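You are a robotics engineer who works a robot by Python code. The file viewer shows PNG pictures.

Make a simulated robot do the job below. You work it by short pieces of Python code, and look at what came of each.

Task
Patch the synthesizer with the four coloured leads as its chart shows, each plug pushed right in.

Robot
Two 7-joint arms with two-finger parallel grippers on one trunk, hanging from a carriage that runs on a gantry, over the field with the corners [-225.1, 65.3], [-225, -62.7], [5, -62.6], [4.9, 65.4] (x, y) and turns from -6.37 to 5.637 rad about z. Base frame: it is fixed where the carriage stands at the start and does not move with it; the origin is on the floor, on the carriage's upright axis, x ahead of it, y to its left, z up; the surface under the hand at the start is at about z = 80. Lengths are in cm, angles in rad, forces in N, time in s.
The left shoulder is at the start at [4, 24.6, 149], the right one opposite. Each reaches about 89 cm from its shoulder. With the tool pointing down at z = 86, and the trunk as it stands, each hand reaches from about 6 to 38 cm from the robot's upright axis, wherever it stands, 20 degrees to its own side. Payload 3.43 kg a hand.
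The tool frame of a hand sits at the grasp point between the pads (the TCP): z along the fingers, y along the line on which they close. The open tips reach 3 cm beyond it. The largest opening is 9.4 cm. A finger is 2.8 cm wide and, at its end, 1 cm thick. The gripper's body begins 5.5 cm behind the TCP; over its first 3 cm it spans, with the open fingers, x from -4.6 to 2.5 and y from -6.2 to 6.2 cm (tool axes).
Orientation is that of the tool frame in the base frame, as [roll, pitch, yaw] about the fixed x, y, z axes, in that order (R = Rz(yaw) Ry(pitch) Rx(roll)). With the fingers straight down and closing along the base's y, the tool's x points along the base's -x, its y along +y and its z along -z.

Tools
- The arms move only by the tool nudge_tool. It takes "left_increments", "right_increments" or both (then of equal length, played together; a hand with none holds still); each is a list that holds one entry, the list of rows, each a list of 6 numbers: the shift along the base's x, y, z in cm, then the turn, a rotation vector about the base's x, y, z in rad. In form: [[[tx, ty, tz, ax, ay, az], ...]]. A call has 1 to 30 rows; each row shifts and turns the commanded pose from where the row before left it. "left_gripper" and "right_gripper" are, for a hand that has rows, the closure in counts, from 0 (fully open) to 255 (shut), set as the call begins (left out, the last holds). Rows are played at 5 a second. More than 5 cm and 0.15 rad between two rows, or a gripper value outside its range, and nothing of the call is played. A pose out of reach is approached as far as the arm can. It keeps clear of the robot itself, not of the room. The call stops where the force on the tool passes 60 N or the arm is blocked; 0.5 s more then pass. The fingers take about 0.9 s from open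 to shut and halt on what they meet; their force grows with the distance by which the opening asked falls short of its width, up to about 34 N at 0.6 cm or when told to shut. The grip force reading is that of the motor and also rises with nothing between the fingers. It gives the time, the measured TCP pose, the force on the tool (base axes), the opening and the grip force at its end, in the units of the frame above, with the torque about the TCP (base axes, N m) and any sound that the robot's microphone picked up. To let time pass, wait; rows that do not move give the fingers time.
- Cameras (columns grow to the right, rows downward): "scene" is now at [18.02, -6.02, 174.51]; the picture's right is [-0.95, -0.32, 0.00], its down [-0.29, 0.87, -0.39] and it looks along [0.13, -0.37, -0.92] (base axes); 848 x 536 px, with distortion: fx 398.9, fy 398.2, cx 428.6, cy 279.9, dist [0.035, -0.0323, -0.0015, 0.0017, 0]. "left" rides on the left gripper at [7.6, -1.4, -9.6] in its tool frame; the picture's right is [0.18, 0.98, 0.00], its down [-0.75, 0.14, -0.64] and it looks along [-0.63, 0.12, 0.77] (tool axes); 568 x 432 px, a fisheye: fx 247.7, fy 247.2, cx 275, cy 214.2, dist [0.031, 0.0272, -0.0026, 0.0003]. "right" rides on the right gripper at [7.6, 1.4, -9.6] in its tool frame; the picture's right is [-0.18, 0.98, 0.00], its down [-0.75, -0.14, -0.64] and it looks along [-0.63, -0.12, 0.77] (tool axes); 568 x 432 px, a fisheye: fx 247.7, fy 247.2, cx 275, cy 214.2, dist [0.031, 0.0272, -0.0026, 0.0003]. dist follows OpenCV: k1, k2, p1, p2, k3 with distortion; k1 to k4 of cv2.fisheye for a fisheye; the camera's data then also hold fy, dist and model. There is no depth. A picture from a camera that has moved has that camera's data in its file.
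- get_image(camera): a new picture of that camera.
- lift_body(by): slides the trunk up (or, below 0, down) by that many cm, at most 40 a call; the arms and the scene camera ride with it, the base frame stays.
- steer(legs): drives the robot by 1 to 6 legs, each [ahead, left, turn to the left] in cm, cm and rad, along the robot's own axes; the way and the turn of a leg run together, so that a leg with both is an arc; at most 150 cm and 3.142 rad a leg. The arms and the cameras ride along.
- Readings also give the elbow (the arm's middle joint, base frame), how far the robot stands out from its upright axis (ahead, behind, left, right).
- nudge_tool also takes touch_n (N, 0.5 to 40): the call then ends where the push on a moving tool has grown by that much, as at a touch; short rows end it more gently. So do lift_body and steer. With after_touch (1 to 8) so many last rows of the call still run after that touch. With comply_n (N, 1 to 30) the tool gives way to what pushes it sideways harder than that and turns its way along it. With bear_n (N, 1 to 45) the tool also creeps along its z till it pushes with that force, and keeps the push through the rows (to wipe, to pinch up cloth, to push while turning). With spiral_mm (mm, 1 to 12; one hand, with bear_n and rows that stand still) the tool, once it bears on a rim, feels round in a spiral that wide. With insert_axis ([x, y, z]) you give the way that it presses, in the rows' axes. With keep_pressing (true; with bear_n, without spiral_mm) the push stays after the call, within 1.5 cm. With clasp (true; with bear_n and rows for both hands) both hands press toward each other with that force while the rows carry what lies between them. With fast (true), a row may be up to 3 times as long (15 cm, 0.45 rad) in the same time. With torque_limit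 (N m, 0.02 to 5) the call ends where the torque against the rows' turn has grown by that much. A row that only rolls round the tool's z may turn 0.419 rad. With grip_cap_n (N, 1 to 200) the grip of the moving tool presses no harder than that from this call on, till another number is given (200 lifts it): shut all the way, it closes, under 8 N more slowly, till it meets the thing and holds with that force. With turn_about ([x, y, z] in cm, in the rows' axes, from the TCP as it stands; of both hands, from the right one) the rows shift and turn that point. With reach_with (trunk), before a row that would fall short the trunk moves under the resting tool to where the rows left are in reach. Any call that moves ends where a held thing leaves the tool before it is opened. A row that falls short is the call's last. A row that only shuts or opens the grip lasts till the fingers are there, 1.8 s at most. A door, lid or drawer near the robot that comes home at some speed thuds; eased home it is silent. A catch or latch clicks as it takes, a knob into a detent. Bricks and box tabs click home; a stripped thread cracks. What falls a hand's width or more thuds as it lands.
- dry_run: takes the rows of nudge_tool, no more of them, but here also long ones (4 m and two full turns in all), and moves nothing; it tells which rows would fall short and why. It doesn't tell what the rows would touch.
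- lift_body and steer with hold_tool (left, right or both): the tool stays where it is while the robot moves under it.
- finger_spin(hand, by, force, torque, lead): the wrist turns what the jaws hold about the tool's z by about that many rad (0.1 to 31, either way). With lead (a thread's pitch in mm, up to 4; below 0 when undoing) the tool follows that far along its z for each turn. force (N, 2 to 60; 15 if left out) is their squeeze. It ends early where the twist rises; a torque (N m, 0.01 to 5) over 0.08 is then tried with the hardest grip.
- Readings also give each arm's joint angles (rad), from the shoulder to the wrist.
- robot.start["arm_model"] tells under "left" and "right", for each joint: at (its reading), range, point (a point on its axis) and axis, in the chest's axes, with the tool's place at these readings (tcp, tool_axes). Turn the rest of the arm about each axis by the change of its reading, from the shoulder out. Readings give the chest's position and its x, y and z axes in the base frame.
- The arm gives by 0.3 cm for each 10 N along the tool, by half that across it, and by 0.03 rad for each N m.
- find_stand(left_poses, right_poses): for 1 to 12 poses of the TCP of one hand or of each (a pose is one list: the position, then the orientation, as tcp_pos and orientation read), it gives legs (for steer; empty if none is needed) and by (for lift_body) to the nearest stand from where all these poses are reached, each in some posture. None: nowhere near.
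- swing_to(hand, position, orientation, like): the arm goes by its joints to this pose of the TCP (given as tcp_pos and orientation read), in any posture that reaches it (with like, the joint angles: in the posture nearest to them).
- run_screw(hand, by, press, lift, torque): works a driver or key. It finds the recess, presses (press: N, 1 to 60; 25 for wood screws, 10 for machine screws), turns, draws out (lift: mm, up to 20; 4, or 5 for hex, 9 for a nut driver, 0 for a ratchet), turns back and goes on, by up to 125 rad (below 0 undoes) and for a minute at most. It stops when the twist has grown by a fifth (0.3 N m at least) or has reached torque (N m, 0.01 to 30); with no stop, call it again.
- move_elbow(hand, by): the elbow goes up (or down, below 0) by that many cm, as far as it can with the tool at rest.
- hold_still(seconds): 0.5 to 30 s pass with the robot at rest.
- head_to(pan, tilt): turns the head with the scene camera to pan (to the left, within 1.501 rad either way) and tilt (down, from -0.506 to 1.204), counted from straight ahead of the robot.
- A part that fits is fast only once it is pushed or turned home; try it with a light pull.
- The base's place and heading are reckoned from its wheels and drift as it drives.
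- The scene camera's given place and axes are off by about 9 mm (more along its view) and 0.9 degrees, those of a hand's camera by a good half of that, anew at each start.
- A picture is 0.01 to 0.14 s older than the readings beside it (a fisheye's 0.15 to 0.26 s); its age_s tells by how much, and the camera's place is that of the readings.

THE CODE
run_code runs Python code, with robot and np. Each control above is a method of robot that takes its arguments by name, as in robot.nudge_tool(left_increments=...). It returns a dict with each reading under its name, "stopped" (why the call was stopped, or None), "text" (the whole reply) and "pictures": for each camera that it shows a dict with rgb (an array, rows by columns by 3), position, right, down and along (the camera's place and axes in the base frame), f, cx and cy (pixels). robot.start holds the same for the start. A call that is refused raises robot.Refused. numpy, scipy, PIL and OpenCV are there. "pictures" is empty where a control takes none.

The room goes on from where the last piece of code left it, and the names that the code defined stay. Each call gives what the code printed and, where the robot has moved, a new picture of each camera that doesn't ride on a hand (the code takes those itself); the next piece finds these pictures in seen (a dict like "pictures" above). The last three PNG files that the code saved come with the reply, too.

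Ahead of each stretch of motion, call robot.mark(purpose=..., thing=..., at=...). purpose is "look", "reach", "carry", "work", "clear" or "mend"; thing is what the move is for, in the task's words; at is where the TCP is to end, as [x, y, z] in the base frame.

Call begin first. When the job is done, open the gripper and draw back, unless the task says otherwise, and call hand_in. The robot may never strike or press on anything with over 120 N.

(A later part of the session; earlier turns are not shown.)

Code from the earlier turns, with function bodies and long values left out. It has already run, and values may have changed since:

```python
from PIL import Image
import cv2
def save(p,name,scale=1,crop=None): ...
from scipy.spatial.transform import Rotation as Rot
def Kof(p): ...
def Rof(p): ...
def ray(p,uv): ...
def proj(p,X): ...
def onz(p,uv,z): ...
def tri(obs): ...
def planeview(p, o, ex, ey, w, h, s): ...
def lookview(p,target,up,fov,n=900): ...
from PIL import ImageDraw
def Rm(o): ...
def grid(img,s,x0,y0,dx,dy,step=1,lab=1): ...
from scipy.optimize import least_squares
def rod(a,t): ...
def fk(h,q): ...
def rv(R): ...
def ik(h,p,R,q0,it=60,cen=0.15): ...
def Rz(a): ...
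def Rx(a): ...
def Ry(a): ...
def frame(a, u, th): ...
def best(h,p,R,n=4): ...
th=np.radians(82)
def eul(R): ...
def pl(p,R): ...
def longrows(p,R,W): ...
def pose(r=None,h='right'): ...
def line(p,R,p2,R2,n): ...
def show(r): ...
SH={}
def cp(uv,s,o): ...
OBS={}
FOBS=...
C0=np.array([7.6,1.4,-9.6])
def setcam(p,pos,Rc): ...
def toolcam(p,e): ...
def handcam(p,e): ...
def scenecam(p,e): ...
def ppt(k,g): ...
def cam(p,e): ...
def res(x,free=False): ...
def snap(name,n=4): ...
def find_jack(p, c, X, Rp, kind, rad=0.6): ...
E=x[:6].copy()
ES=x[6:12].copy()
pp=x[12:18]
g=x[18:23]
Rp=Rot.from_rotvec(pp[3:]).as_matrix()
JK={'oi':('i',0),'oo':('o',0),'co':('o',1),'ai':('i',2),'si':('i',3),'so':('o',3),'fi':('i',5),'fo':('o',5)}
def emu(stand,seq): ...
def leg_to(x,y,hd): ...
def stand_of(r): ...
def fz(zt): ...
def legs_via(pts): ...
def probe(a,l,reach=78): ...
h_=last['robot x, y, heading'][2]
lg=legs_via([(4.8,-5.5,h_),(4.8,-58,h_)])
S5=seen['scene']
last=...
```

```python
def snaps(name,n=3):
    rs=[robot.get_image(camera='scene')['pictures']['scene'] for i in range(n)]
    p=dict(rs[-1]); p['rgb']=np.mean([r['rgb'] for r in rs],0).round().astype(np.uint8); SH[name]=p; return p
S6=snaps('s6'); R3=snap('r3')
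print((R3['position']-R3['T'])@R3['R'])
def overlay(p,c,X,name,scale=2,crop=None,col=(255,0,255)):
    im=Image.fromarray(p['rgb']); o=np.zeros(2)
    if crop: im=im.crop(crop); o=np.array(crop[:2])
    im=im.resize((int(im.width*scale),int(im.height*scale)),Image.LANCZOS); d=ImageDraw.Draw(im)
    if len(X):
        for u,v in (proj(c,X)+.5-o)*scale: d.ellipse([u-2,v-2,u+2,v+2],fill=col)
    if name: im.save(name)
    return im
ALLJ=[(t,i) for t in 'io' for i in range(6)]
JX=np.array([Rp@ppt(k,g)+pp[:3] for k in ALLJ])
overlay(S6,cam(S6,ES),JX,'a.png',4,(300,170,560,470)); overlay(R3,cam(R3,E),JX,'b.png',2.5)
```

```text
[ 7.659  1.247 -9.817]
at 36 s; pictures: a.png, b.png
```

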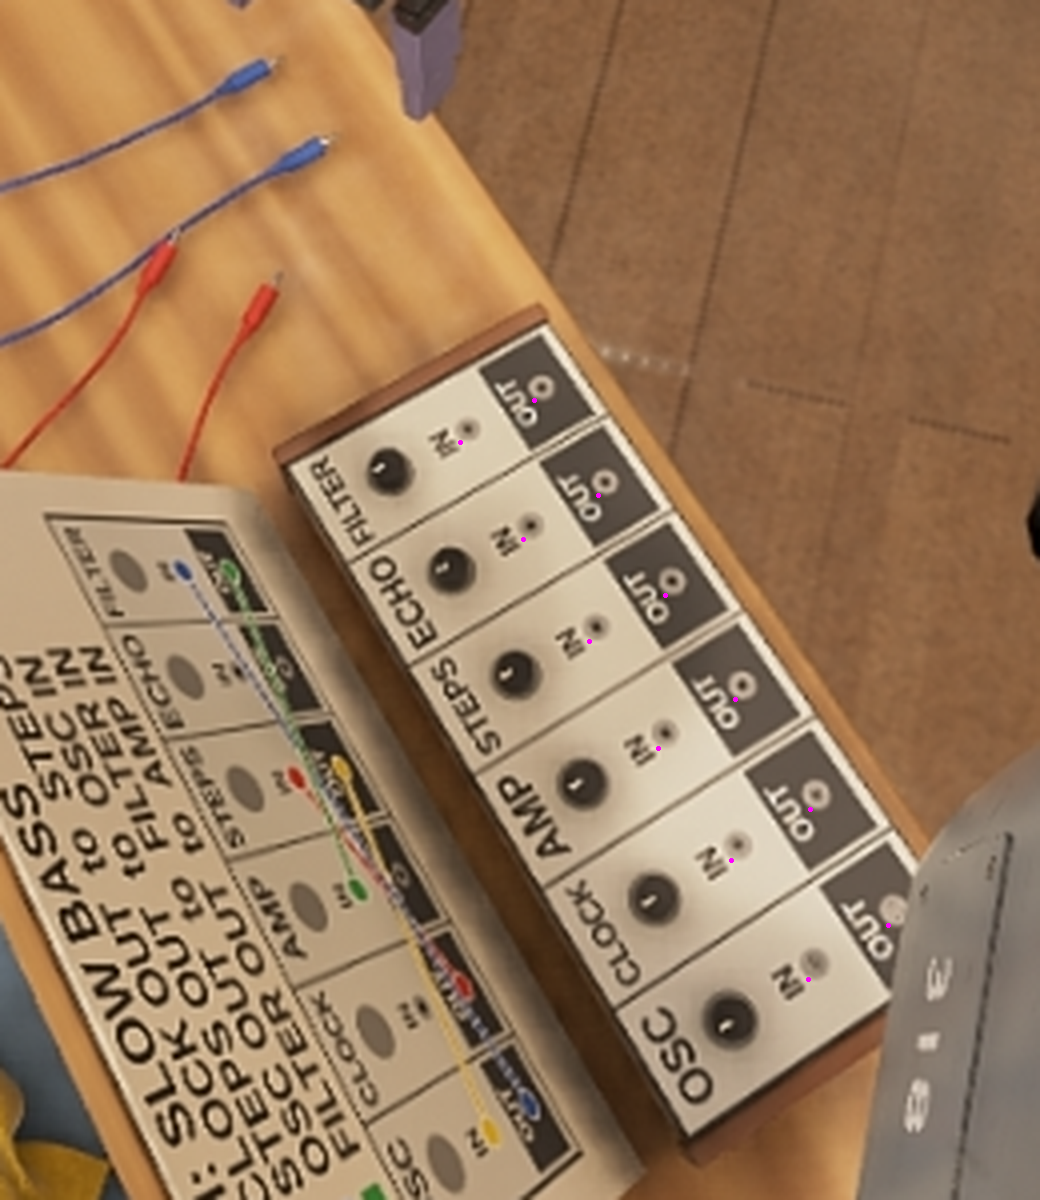

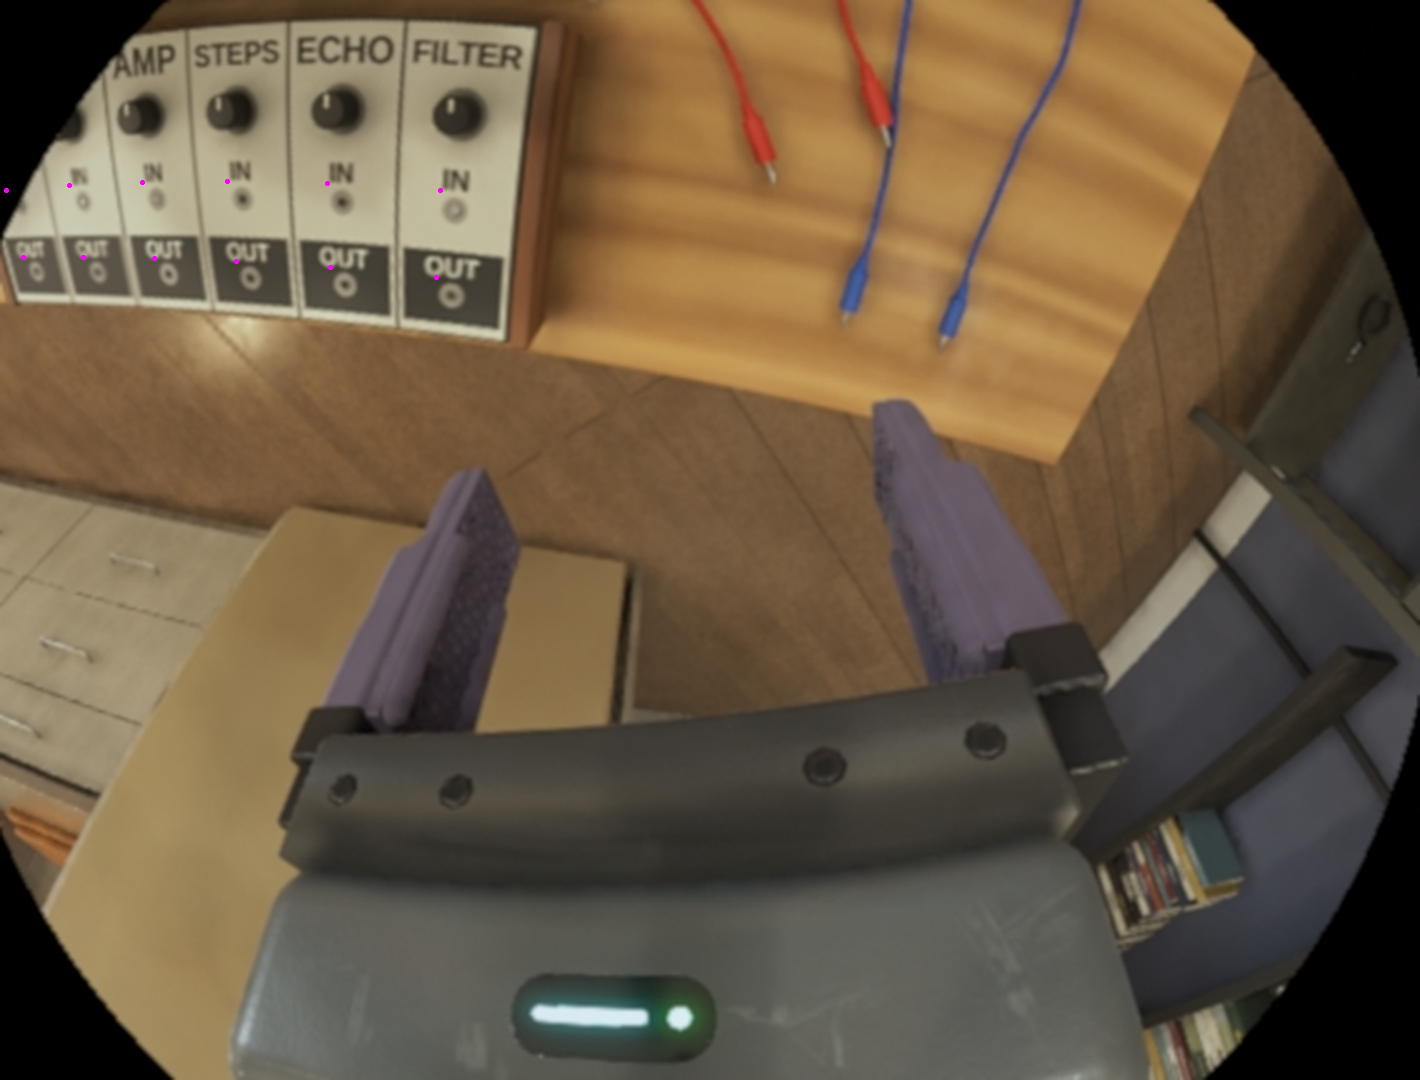

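```python
def find_jack(c,X,Rp,rad=.5,dbg=None):
    s=30;w=3.4
    im3=planeview(c,X-Rp[:,0]*w/2+Rp[:,1]*w/2,Rp[:,0],-Rp[:,1],w+1.01/s,w+1.01/s,s); im=im3.astype(np.float32).mean(2)
    n=20; yy,xx=np.mgrid[-n:n+1,-n:n+1]/s; rr=np.hypot(xx,yy); mask=rr<=n/s
    B=np.array([np.cos(np.pi*k*rr/(n/s))[mask] for k in range(6)]).T; Q,_=np.linalg.qr(B)
    def corr(I,v):
        t=np.zeros(rr.shape,np.float32); t[mask]=v; return cv2.matchTemplate(I,t,cv2.TM_CCORR).astype(float)
    im=im-im.mean()
    cs=[corr(im,Q[:,k])**2 for k in range(6)]; tot=corr(im*im,1.)-cs[0]
    m=sum(cs[1:])/(tot+mask.sum()*4)
    c0=w/2*s-n; Y,Xg=np.mgrid[:m.shape[0],:m.shape[1]]; mm=np.where(np.hypot(Y-c0,Xg-c0)<rad*s,m,-1)
    j,i=np.unravel_index(mm.argmax(),m.shape)
    di=np.clip((m[j,i-1]-m[j,i+1])/2/(m[j,i-1]-2*m[j,i]+m[j,i+1]),-1,1); dj=np.clip((m[j-1,i]-m[j+1,i])/2/(m[j-1,i]-2*m[j,i]+m[j+1,i]),-1,1)
    Xf=X+Rp[:,0]*(i+di-c0)/s-Rp[:,1]*(j+dj-c0)/s
    return proj(c,Xf)[0],m[j,i],Xf
STAND={'r0':0,'r1b':0,'s1':0,'s6':1,'r3':1}; cur=1
CAL=dict(E=E,ES=ES,pp=pp,g=g,off={0:np.zeros(3),1:np.array([.6,-.7,0])},d={})
def panel(stand=None,C=None):
    C=C or CAL; o=C['off'][cur if stand is None else stand]
    return C['pp'][:3]+[o[0],o[1],0],Rz(o[2])@Rot.from_rotvec(C['pp'][3:]).as_matrix()
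def jack(k,stand=None):
    o,R=panel(stand); return o+R@ppt(JK.get(k,k),CAL['g'])
def camof(n,own=True): return cam(SH[n],(CAL['ES'] if n[0]=='s' else CAL['E'])+(CAL['d'].get(n,0) if own else 0))
def detect(n,rad=.5,thr=.7,keys=None):
    STAND[n]=STAND.get(n,cur); c=camof(n); o={}; H,W=c['rgb'].shape[:2]; txt=[]
    for k in keys or ALLJ:
        X=jack(k,STAND[n]); u=proj(c,X)[0]
        if not(6<u[0]<W-6 and 6<u[1]<H-6) or (n[0]!='s' and np.hypot(u[0]-275,u[1]-214)>285): continue
        uv,sc,Xf=find_jack(c,X,panel(STAND[n])[1],rad); txt.append('%s%d %.2f(%.2f,%.2f)'%(*k,sc,*(Xf-X)[:2]))
        if sc>thr: o[k]=uv
    OBS.setdefault(n,{}).update(o); print(n,' '.join(txt))
def bundle(verbose=True):
    names=[n for n in OBS if OBS[n]]; stands=[k for k in CAL['off'] if k]
    def unpack(x):
        C=dict(E=x[:6],ES=x[6:12],pp=x[12:18],g=x[18:23],off={0:np.zeros(3)},d={}); i=23
        for k in stands: C['off'][k]=x[i:i+3]; i+=3
        for n in names: C['d'][n]=x[i:i+6]; i+=6
        return C
    def r_(x,per=False):
        C=unpack(x); out=[]; pe={}
        for n in names:
            o=OBS[n]; c=cam(SH[n],(C['ES'] if n[0]=='s' else C['E'])+C['d'][n]); O,R=panel(STAND[n],C)
            e=(proj(c,np.array([ppt(k,C['g']) for k in o])@R.T+O)-np.array(list(o.values()))); pe[n]=np.abs(e).max()
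            out+=[e.ravel()/.3,C['d'][n][:3]/.06,C['d'][n][3:]/.002]
        out+=[C['E'][:3]/.35,C['E'][3:]/.006,C['ES'][:3]/.7,C['ES'][3:]/.01,[(C['g'][4]-.15)/.15],C['pp'][3:5]/.003]+[C['off'][k]/[5,5,.1] for k in stands]
        return pe if per else np.concatenate(out)
    x0=np.concatenate([CAL['E'],CAL['ES'],CAL['pp'],CAL['g']]+[CAL['off'][k] for k in stands]+[CAL['d'].get(n,np.zeros(6)) for n in names])
    s=least_squares(r_,x0,loss='soft_l1',f_scale=2,x_scale='jac'); CAL.update(unpack(s.x)); sd=np.sqrt(np.diag(np.linalg.inv(s.jac.T@s.jac)))
    if verbose:
        print('E',CAL['E'],'+-',sd[:6]);print('ES',CAL['ES']);print('pp',CAL['pp'],'+-',sd[12:15],'g',CAL['g'],'off',CAL['off'][cur]); print({k:round(float(v),2) for k,v in r_(s.x,True).items()}); print({n:CAL['d'][n] for n in names[-2:]})
detect('s6');detect('r3');bundle()
for n,a,b in [('b2',(250,74),(952,318)),('b1',(305,153),(854,290)),('r1',(261,305),(757,139)),('r2',(159,262),(876,101))]:
    print(n,tri([(camof('s6'),cp(a,4,(300,170))),(camof('r3'),cp(b,2.5,(0,0)))]))
def top(n,x0,y1,w,h,z,s=50,step=1): return grid(planeview(camof(n),[x0,y1,z],[1,0,0],[0,-1,0],w,h,s),s,x0,y1,1,-1,step)
Image.fromarray(top('r3',58,-50,24,20,82.7)).save('a.png')
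```

```text
s6 i0 0.85(-0.15,0.02) i1 0.96(-0.12,0.01) i2 0.96(-0.12,-0.01) i3 0.96(-0.14,-0.02) i4 0.97(-0.13,-0.03) i5 0.97(-0.13,-0.05) o0 0.49(-0.14,0.04) o1 0.93(-0.15,0.00) o2 0.97(-0.14,-0.01) o3 0.95(-0.13,-0.02) o4 0.96(-0.12,-0.03) o5 0.93(-0.12,-0.04)
r3 i1 0.60(0.44,-0.29) i2 0.73(0.47,-0.26) i3 0.98(0.34,-0.28) i4 0.97(0.31,-0.24) i5 0.82(0.26,-0.23) o0 0.35(0.47,-0.26) o1 0.63(0.46,-0.26) o2 0.93(0.39,-0.26) o3 0.92(0.32,-0.25) o4 0.94(0.29,-0.23) o5 0.91(0.25,-0.23)
E [ 0.175 -0.309 -0.445  0.009 -0.004 -0.002] +- [0.116 0.298 0.294 0.003 0.004 0.004]
ES [ 0.148  0.404  0.215 -0.002  0.004 -0.001]
pp [ 32.977 -64.198  86.239   0.001   0.      0.011] +- [0.121 0.199 0.612] g [6.479 4.726 9.369 7.185 0.119] off [ 0.519 -0.721 -0.   ]
{'r0': 0.3, 's1': 0.44, 'r1b': 0.38, 's6': 0.13, 'r3': 0.33}
{'s6': array([ 0.005, -0.012,  0.012,  0.001,  0.   , -0.001]), 'r3': array([-0.008,  0.006, -0.03 ,  0.001, -0.002, -0.   ])}
b2 (array([ 79.471, -66.003,  81.04 ]), [0.04477140746845496, 0.04477140746848022])
b1 (array([ 72.472, -66.139,  81.272]), [0.12600699953237388, 0.1260069995323748])
r1 (array([ 64.313, -58.894,  81.972]), [0.11241105205636269, 0.11241105205635046])
r2 (array([ 69.973, -55.023,  81.96 ]), [0.09920951739801688, 0.09920951739800847])
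at 36 s; pictures: a.png
```

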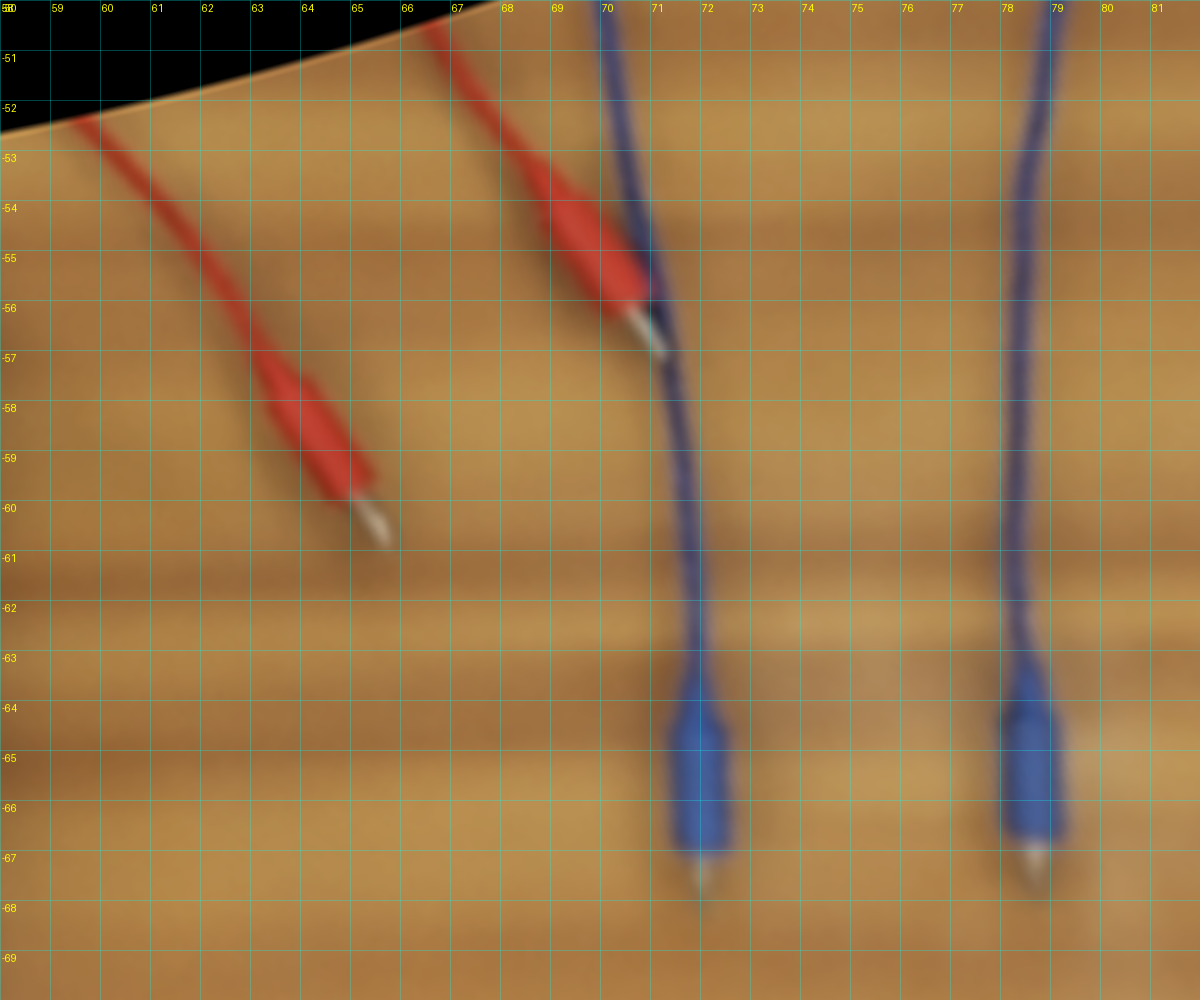

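```python
def chest(): return np.array(last['chest position']),np.array(last['chest axes']).T
def ikw(p,R,q0,**k):
    c,Rc=chest(); q,e,mg,pts=ik('right',Rc.T@(p-c),Rc.T@R,q0,**k); return q,e,mg,pts@Rc.T+c
a1=np.array([np.sin(.555),-np.cos(.555),0]); Rg=frame(a1,[0,0,1],th)
pg=np.array([64.3,-58.8,82.3])-2.5*Rg[:,2]
pre=pg+[0,0,7]
for seed in ([.9,.9,-1.6,1.3,-.8,-.3,-2.5],[.5,1.3,-1.2,1.5,-.7,-.2,-2.3],[1.4,.9,-2.2,1.4,-.8,.1,-2.2]):
    for p_ in (pre,pg):
        q,e,mg,pts=ikw(p_,Rg,seed); print(q,round(e,2),round(mg,2),pts[3],pts[4])
```

```text
[ 1.254  0.968 -1.889  1.529 -1.081 -0.255 -2.371] 0.0 0.38 [ 57.249 -78.388 134.272] [ 64.073 -55.831 118.287]
[ 1.087  0.865 -1.85   1.325 -0.954 -0.261 -2.466] 0.0 0.51 [ 56.181 -76.107 129.887] [ 64.058 -56.025 111.298]
[ 1.252  0.968 -1.886  1.529 -1.083 -0.256 -2.372] 0.0 0.38 [ 57.238 -78.408 134.241] [ 64.081 -55.835 118.286]
[ 1.083  0.865 -1.844  1.325 -0.957 -0.263 -2.469] 0.0 0.51 [ 56.158 -76.149 129.835] [ 64.072 -56.036 111.296]
[ 1.256  0.967 -1.892  1.53  -1.08  -0.254 -2.37 ] 0.0 0.39 [ 57.258 -78.37  134.301] [ 64.066 -55.828 118.288]
[ 1.089  0.864 -1.855  1.326 -0.953 -0.259 -2.464] 0.0 0.51 [ 56.199 -76.075 129.927] [ 64.046 -56.017 111.3  ]
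at 36 s; pictures: none, as the robot has not moved
```

```python
qn=np.array(last['right_joint angles']); c_,Rc=chest()
qt=ikw(pre,Rg,[.9,1.05,-1.45,1.5,-1.1,-.4,-2.4],cen=0)[0]
qt2=ikw(pre,Rg,[.9,1.05,-1.45,1.5,-1.1,-.4,-2.4])[0]
for Q in (qt,qt2):
    print(Q)
    for s_ in np.linspace(0,1,8):
        P_,R_,pts,_=fk('right',qn+(Q-qn)*s_); print(Rc@P_+c_,Rc@(P_+R_@C0)+c_,Rc@pts[3]+c_)
```

```text
[ 0.972  0.988 -1.46   1.495 -1.231 -0.396 -2.48 ]
[ 62.244 -65.817 108.094] [ 60.559 -58.258 117.681] [ 53.614 -80.811 157.856]
[ 67.486 -72.829 108.775] [ 66.151 -65.137 118.311] [ 51.7   -88.191 155.986]
[ 68.882 -78.13  106.437] [ 68.337 -70.407 116.026] [ 50.097 -93.57  151.631]
[ 67.906 -79.9   101.851] [ 68.176 -72.241 111.502] [ 49.379 -96.263 145.734]
[ 65.977 -77.732  96.72 ] [ 66.66  -70.067 106.346] [ 49.813 -95.973 139.513]
[ 64.191 -72.495  92.721] [ 64.513 -64.631 102.204] [ 51.313 -92.836 134.221]
[ 63.363 -65.654  90.914] [ 62.3   -57.486 100.081] [ 53.47  -87.378 130.913]
[ 64.12  -58.502  91.78 ] [ 60.641 -50.232 100.229] [ 55.653 -80.412 130.251]
[ 1.254  0.968 -1.888  1.529 -1.082 -0.256 -2.371]
[ 62.244 -65.817 108.094] [ 60.559 -58.258 117.681] [ 53.614 -80.811 157.856]
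[ 66.985 -73.899 108.611] [ 66.123 -66.286 118.264] [ 51.276 -88.79  156.155]
[ 67.259 -79.234 105.416] [ 67.599 -71.88  115.3  ] [ 49.457 -94.417 151.502]
[ 65.162 -79.963  99.906] [ 66.567 -72.976 109.961] [ 48.899 -96.852 145.223]
[ 62.504 -76.382  94.414] [ 64.371 -69.506 104.47 ] [ 49.861 -95.857 138.986]
[ 60.667 -70.349  90.748] [ 61.984 -63.134 100.652] [ 52.075 -91.811 134.4  ]
[ 60.856 -63.965  89.722] [ 60.353 -56.14   99.229] [ 54.848 -85.6   132.648]
[ 64.12  -58.502  91.78 ] [ 60.641 -50.232 100.229] [ 57.246 -78.393 134.264]
at 36 s; pictures: none, as the robot has not moved
```

```python
def fl(v): return [float(a) for a in v]
pre=pg+[0,0,9]
qt=ikw(pre,Rg,[.85,1.1,-1.35,1.5,-1.0,-.4,-2.5],cen=0)[0]; print(qt)
robot.mark(purpose='reach',thing='red lead, first plug',at=fl(pg))
last=robot.swing_to(hand='right',position=fl(pre),orientation=fl(eul(Rg)),like=fl(qt)); show(last)
R4=snap('r4'); overlay(R4,camof('r4'),[jack(k) for k in ALLJ],'a.png',2.5)
```

```text
[ 0.943  1.008 -1.364  1.536 -1.308 -0.417 -2.465]
{'stopped': None, 'time_s': 40.4, 'right_tcp_pos': [64.17, -58.66, 93.73], 'right_orientation': [3.141, 0.138, 2.128], 'right_wrist_force': [0.0, 0.7, -0.2], 'right_wrist_torque': [0.03, 0.01, 0.01], 'right_opening': 9.41, 'right_grasp_force': 0.0, 'right_joint angles': [0.929, 1.012, -1.346, 1.538, -1.307, -0.421, -2.477], 'right_elbow': [55.43, -81.26, 129.89]}
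  > stops so far: 3
at 40 s; pictures: scene, a.png
```

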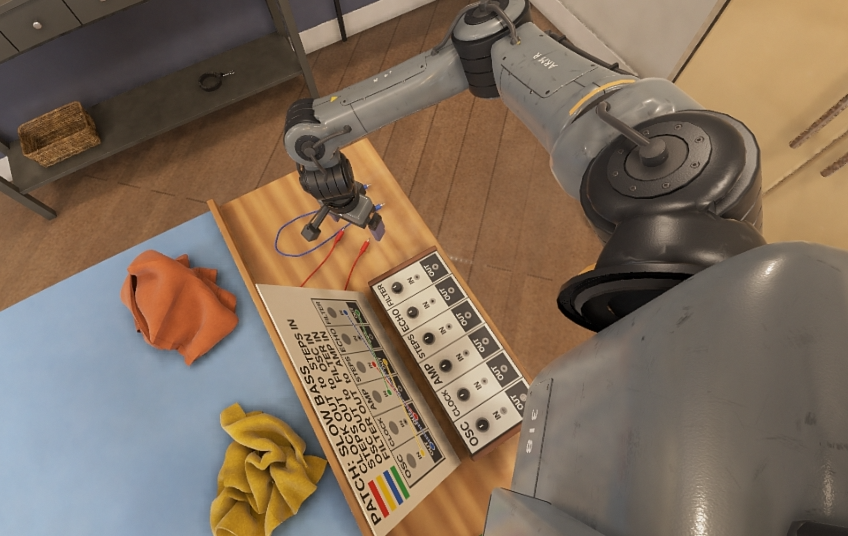

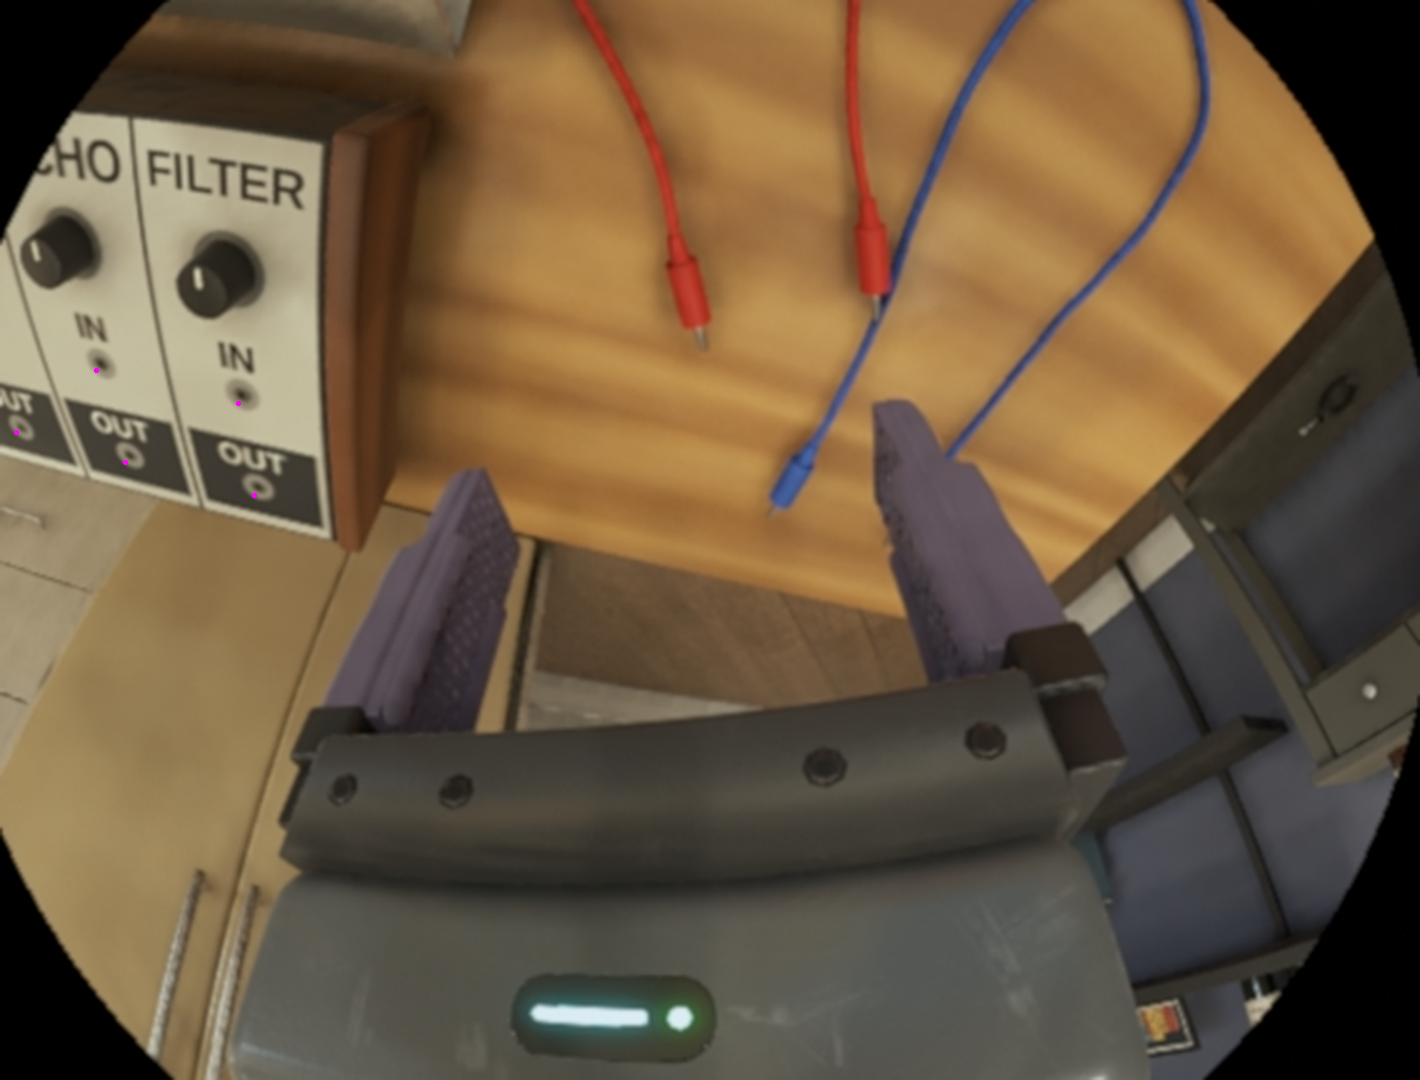

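```python
detect('r4',.6,keys=[('i',4),('i',5),('o',3),('o',4),('o',5)])
OBS['r4'].update({('b',6):cp((324,144),2.5,(0,0)),('b',5):cp((131,118),2.5,(0,0)),('f',6):cp((331,539),2.5,(0,0))})
OBS['r3'].update({('b',6):cp((536,28),2.5,(0,0)),('b',5):cp((407,20),2.5,(0,0)),('b',4):cp((289,22),2.5,(0,0)),('f',6):cp((506,340),2.5,(0,0))})
bundle()
O0=(0,0)
for n,a,b,c in [('b1',(305,153),(854,290),(789,485)),('r1',(261,305),(757,139),(688,291)),('r2',(159,262),(876,101),(874,257))]:
    print(n,tri([(camof('s6'),cp(a,4,(300,170))),(camof('r3'),cp(b,2.5,O0)),(camof('r4'),cp(c,2.5,O0))]))
def tcam(n,own=False):
    c=camof(n,own); p=SH[n]; return setcam(p,p['R'].T@(c['position']-p['T']),p['R'].T@Rof(c))
for n in ('r0','r1b','r3','r4'):
    c=tcam(n); print(n,c['position'],onz(c,[f[1] for f in FOBS],3).ravel())
cs=camof('s6');T_,R_=SH['r3']['T'],SH['r3']['R']
F=np.array([[x_,y_,3] for x_ in (-1.4,1.4) for y_ in (-5.7,-4.7,4.7,5.7)])
S7=snaps('s7')
a=overlay(S6,cs,F@R_.T+T_,None,8,(340,140,430,215)); b=overlay(S7,cs,F@R4['R'].T+R4['T'],None,8,(310,180,400,255))
Image.fromarray(np.hstack([a,b])).save('b.png')
Image.fromarray(np.hstack([top('r4',60,-52,12,12,82.6),top('r3',60,-52,12,12,82.6)])).save('a.png')
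```

```text
r4 i4 0.98(0.34,0.39) i5 0.97(0.21,0.45) o3 0.62(0.50,0.41) o4 0.85(0.39,0.50) o5 0.89(0.26,0.57)
E [ 0.235 -0.571 -0.387  0.008 -0.004 -0.004] +- [0.114 0.274 0.28  0.002 0.004 0.004]
ES [ 0.35   0.728 -0.29  -0.003  0.003 -0.005]
pp [ 32.996 -64.445  85.482   0.      0.002   0.012] +- [0.122 0.126 0.418] g [6.562 4.798 9.532 7.133 0.038] off [ 0.069 -0.558  0.004]
{'r0': 0.39, 's1': 0.32, 'r1b': 0.64, 's6': 0.19, 'r3': 0.37, 'r4': 0.54}
{'r3': array([-0.042, -0.007, -0.007,  0.001, -0.   , -0.001]), 'r4': array([ 0.041,  0.026, -0.025, -0.002, -0.002,  0.002])}
b1 (array([ 72.585, -66.087,  80.515]), [0.10875892714171294, 0.12390980220455589, 0.04651933759336143])
r1 (array([ 64.531, -58.77 ,  80.386]), [0.19318215171767825, 0.11453133026022867, 0.10321346669184982])
r2 (array([ 70.391, -54.762,  80.312]), [0.19180594640978182, 0.1010663196575476, 0.1123797906496378])
r0 [ 8.273  1.778 -9.746] [ 1.105 -4.901  3.    -1.541 -4.91   3.     1.22   4.812  3.   ]
r1b [ 8.213  1.734 -9.654] [ 1.052 -4.933  3.    -1.587 -4.949  3.     1.164  4.729  3.   ]
r3 [ 8.29   1.603 -9.746] [ 1.061 -5.099  3.    -1.599 -5.115  3.     1.172  4.635  3.   ]
r4 [ 8.41   1.733 -9.664] [ 1.3   -4.907  3.    -1.329 -4.92   3.     1.394  4.742  3.   ]
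at 40 s; pictures: b.png, a.png
```

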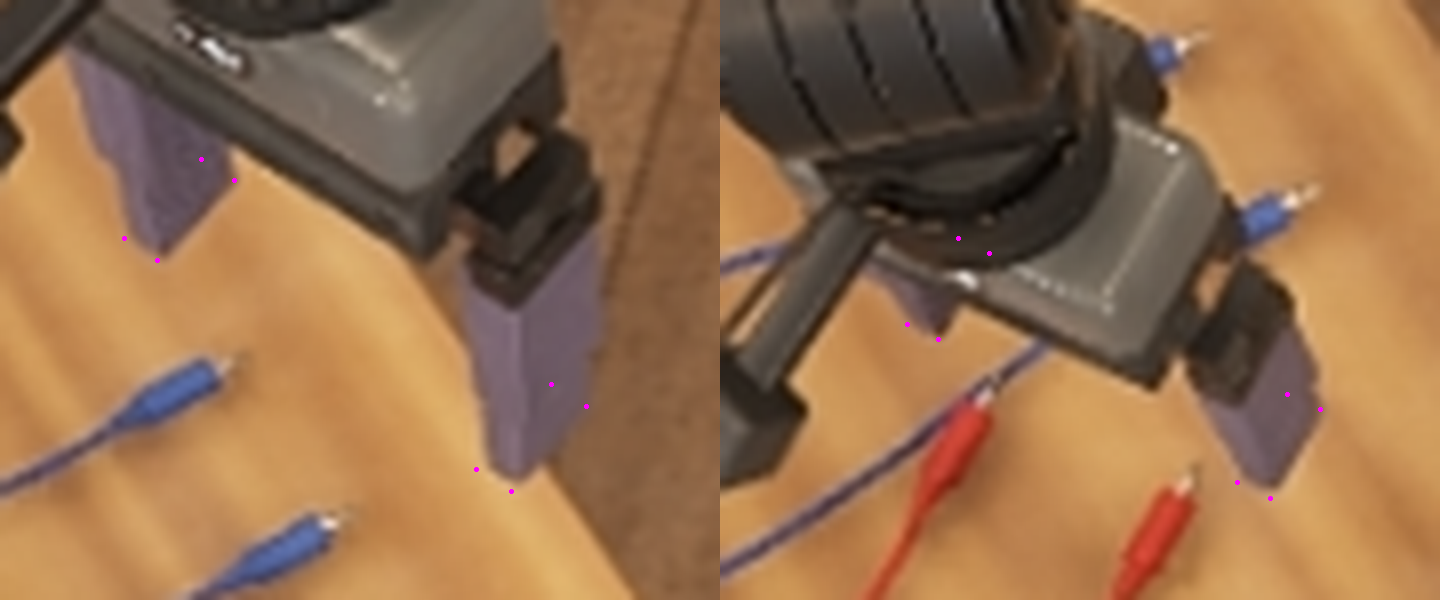

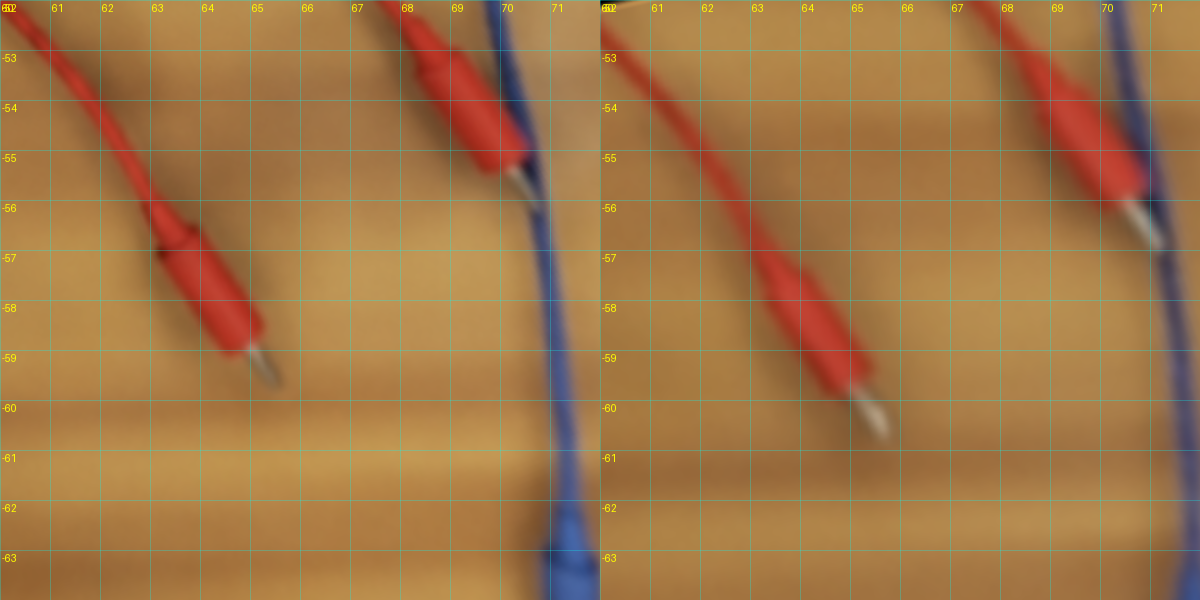

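```python
PTS={'b1':{'s6':cp((305,153),4,(300,170)),'r3':cp((854,290),2.5,O0),'r4':cp((789,485),2.5,O0)},
     'r1':{'s6':cp((261,305),4,(300,170)),'r3':cp((757,139),2.5,O0),'r4':cp((688,291),2.5,O0)},
     'r2':{'s6':cp((159,262),4,(300,170)),'r3':cp((876,101),2.5,O0),'r4':cp((874,257),2.5,O0)}}
PRI=[]
def bundle(verbose=True):
    names=[n for n in OBS if OBS[n]]; stands=[k for k in CAL['off'] if k]
    hn=[n for n in names if n[0]=='r']
    Cm=np.mean([(SH[n]['position']-SH[n]['T'])@SH[n]['R'] for n in hn],0); Rcm=Rot.from_matrix([SH[n]['R'].T@Rof(SH[n]) for n in hn]).mean().as_matrix()
    T0=setcam(SH['r0'],Cm,Rcm); CAL['T0']=T0
    def unpack(x):
        C=dict(E=x[:6],ES=x[6:12],pp=x[12:18],g=x[18:23],off={0:np.zeros(3)},d={}); i=23
        for k in stands: C['off'][k]=x[i:i+3]; i+=3
        for n in names: C['d'][n]=x[i:i+6]; i+=6
        return C
    def r_(x,per=False):
        C=unpack(x); out=[]; pe={}; cams={}
        for n in names:
            o=OBS[n]; c=cams[n]=cam(SH[n],(C['ES'] if n[0]=='s' else C['E'])+C['d'][n]); O,R=panel(STAND[n],C)
            e=(proj(c,np.array([ppt(k,C['g']) for k in o])@R.T+O)-np.array(list(o.values()))); pe[n]=np.abs(e).max()
            out+=[e.ravel()/.3,C['d'][n][:3]/.06,C['d'][n][3:]/.002]
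        for k,o in PTS.items():
            X,_=tri([(cams[n],uv) for n,uv in o.items()]); e=np.concatenate([proj(cams[n],X)[0]-uv for n,uv in o.items()]); out.append(e/1.); pe[k+'z']=X[2]
        e=proj(cam(T0,C['E']),[f[0] for f in FOBS])-np.array([f[1] for f in FOBS]); out.append(e.ravel()/2); pe['fing']=np.abs(e).max()
        out+=[C['E'][:3]/.45,C['E'][3:]/.007,C['ES'][:3]/.8,C['ES'][3:]/.01,[(C['g'][4]-.1)/.15],C['pp'][3:5]/.002]+[C['off'][k]/[5,5,.1] for k in stands]+[f(C) for f in PRI]
        return pe if per else np.concatenate(out)
    x0=np.concatenate([CAL['E'],CAL['ES'],CAL['pp'],CAL['g']]+[CAL['off'][k] for k in stands]+[CAL['d'].get(n,np.zeros(6)) for n in names])
    s=least_squares(r_,x0,loss='soft_l1',f_scale=2,x_scale='jac'); CAL.update(unpack(s.x)); sd=np.sqrt(np.diag(np.linalg.inv(s.jac.T@s.jac)))
    if verbose:
        print('E',CAL['E'],'+-',sd[:6],'cam in tool',cam(T0,CAL['E'])['position']);print('ES',CAL['ES']);print('pp',CAL['pp'],'+-',sd[12:15],'g',CAL['g'],'off',CAL['off'][cur]); print({k:round(float(v),2) for k,v in r_(s.x,True).items()}); print({n:CAL['d'][n] for n in names[-2:]})
bundle()
Image.fromarray(np.hstack([top('r4',60,-52,12,12,80.6),top('r3',60,-52,12,12,80.6),top('s7',60,-52,12,12,80.6)])).save('a.png')
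```

```text
E [ 0.297 -0.779 -0.196  0.008 -0.005 -0.003] +- [0.087 0.086 0.155 0.002 0.004 0.004] cam in tool [ 8.321  1.78  -9.422]
ES [ 0.476  0.822 -0.143 -0.003  0.001 -0.004]
pp [ 33.    -64.445  85.178  -0.      0.001   0.011] +- [0.123 0.122 0.184] g [6.57  4.801 9.535 7.142 0.045] off [ 0.081 -0.507  0.004]
{'r0': 0.42, 's1': 0.34, 'r1b': 0.63, 's6': 0.18, 'r3': 0.41, 'r4': 0.62, 'b1z': 80.31, 'r1z': 80.15, 'r2z': 80.07, 'fing': 1.67}
{'r3': array([-0.043,  0.001, -0.009,  0.001, -0.   , -0.001]), 'r4': array([ 0.039,  0.014, -0.022, -0.002, -0.002,  0.002])}
at 40 s; pictures: a.png
```

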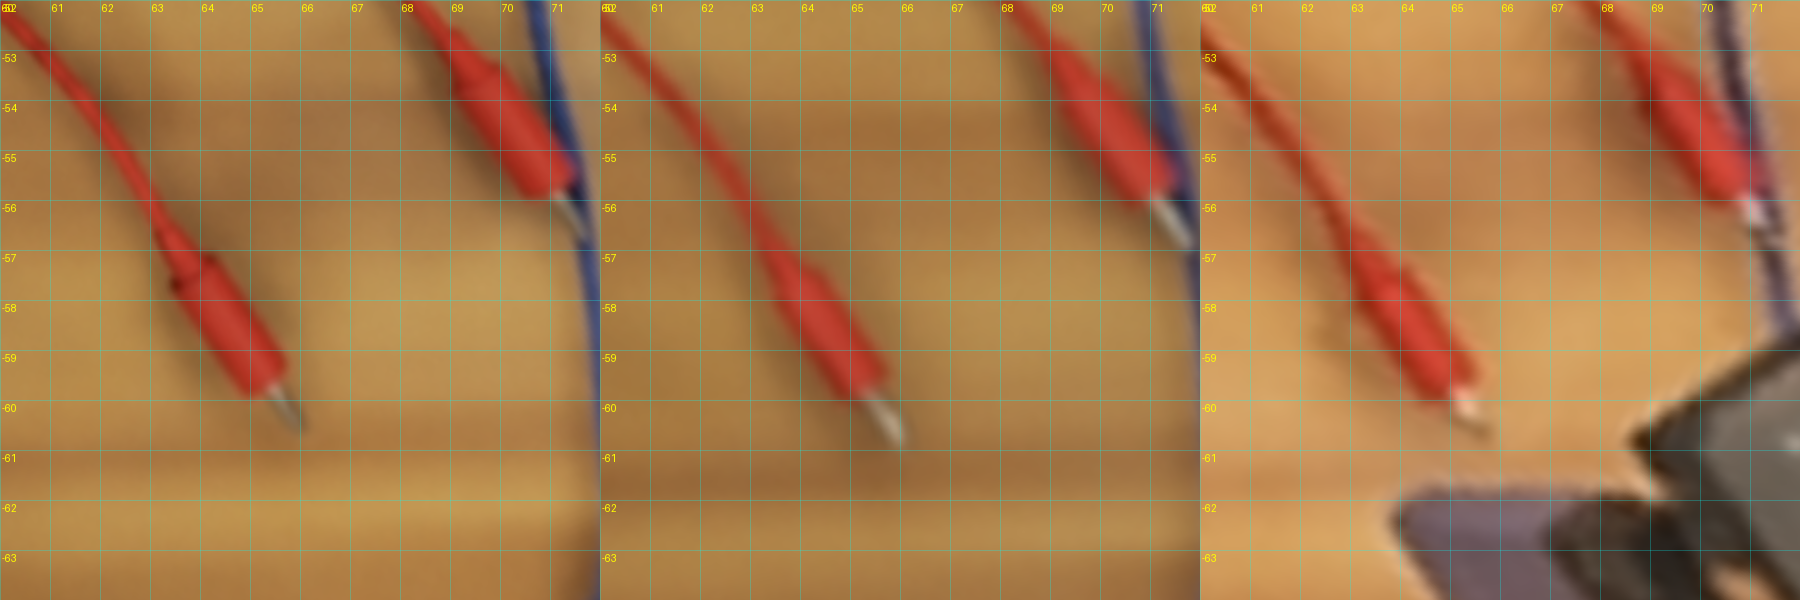

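```python
from scipy.interpolate import PchipInterpolator, CubicSpline
from scipy.spatial.transform import Slerp
th=np.radians(85); ZC=2.57; SF=1.85; PIN=1.4
def face_t(): return np.array([0,0,ZC])+SF*np.array([-np.sin(th),0,np.cos(th)])
def grasp_pose(face,ang):
    R=frame([np.sin(ang),-np.cos(ang),0],[0,0,1],th); return np.array(face,float)-R@face_t(),R
def path_rows(W,v=3.0,w=.13,start=None,ease=True):
    p,R=start or pose(); Ps=[p]+[np.array(a,float) for a,b in W]; Rs=[R]+[b for a,b in W]
    c=[0]
    for i in range(1,len(Ps)): c.append(c[-1]+max(np.linalg.norm(Ps[i]-Ps[i-1])/v,np.linalg.norm(rv(Rs[i]@Rs[i-1].T))/w,1e-3))
    n=int(np.ceil(c[-1]+(1 if ease else 0))); wt=np.ones(n)
    if ease and n>2: wt[0]=wt[-1]=.5
    t=np.r_[0,np.cumsum(wt)]/wt.sum()*c[-1]; t[-1]=c[-1]
    PP=PchipInterpolator(c,np.array(Ps))(t); RR=Slerp(c,Rot.from_matrix(Rs))(t).as_matrix()
    return [fl(np.r_[PP[i+1]-PP[i],rv(RR[i+1]@RR[i].T)]) for i in range(n)]
Z6=[0.]*6
def play(rows,grip=None,still=0,check=True,**k):
    global last
    rows=rows+[Z6]*still
    if check:
        d=robot.dry_run(right_increments=[rows[:30]])['text']
        if 'every row' not in d: raise RuntimeError(d)
    for i in range(0,len(rows),30):
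        kw=dict(k)
        if grip is not None and i==0: kw['right_gripper']=grip
        last=robot.nudge_tool(right_increments=[rows[i:i+30]],**kw)
        if last['stopped']: break
    show(last)
def go(W,grip=None,still=2,v=3.,w=.13,**k): play(path_rows(W,v,w),grip,still,**k)
ZP=80.2
pg,Rg=grasp_pose([65.4,-59.75,ZP],.585); print(pg)
go([(pg+[0,0,3],Rg),(pg+[0,0,.9],Rg)],grip=175,v=1.5)
R5=snap('r5'); overlay(R5,camof('r5'),[jack(k) for k in ALLJ]+[[65.4,-59.75,ZP]],'a.png',2.5)
```

```text
[ 64.255 -58.021  82.76 ]
{'stopped': None, 'time_s': 42.4, 'right_tcp_pos': [64.05, -57.91, 83.7], 'right_orientation': [-3.14, 0.089, 2.158], 'right_wrist_force': [-0.4, 0.0, 0.1], 'right_wrist_torque': [0.01, -0.02, 0.01], 'right_opening': 2.96, 'right_grasp_force': 0.0, 'right_joint angles': [0.812, 0.878, -1.41, 1.255, -1.03, -0.375, -2.705], 'right_elbow': [54.05, -78.36, 125.79]}
  > right joints allow a turn about the tool's z of: [6.283, -0.349]
  > stops so far: 3
at 42 s; pictures: scene, a.png
```

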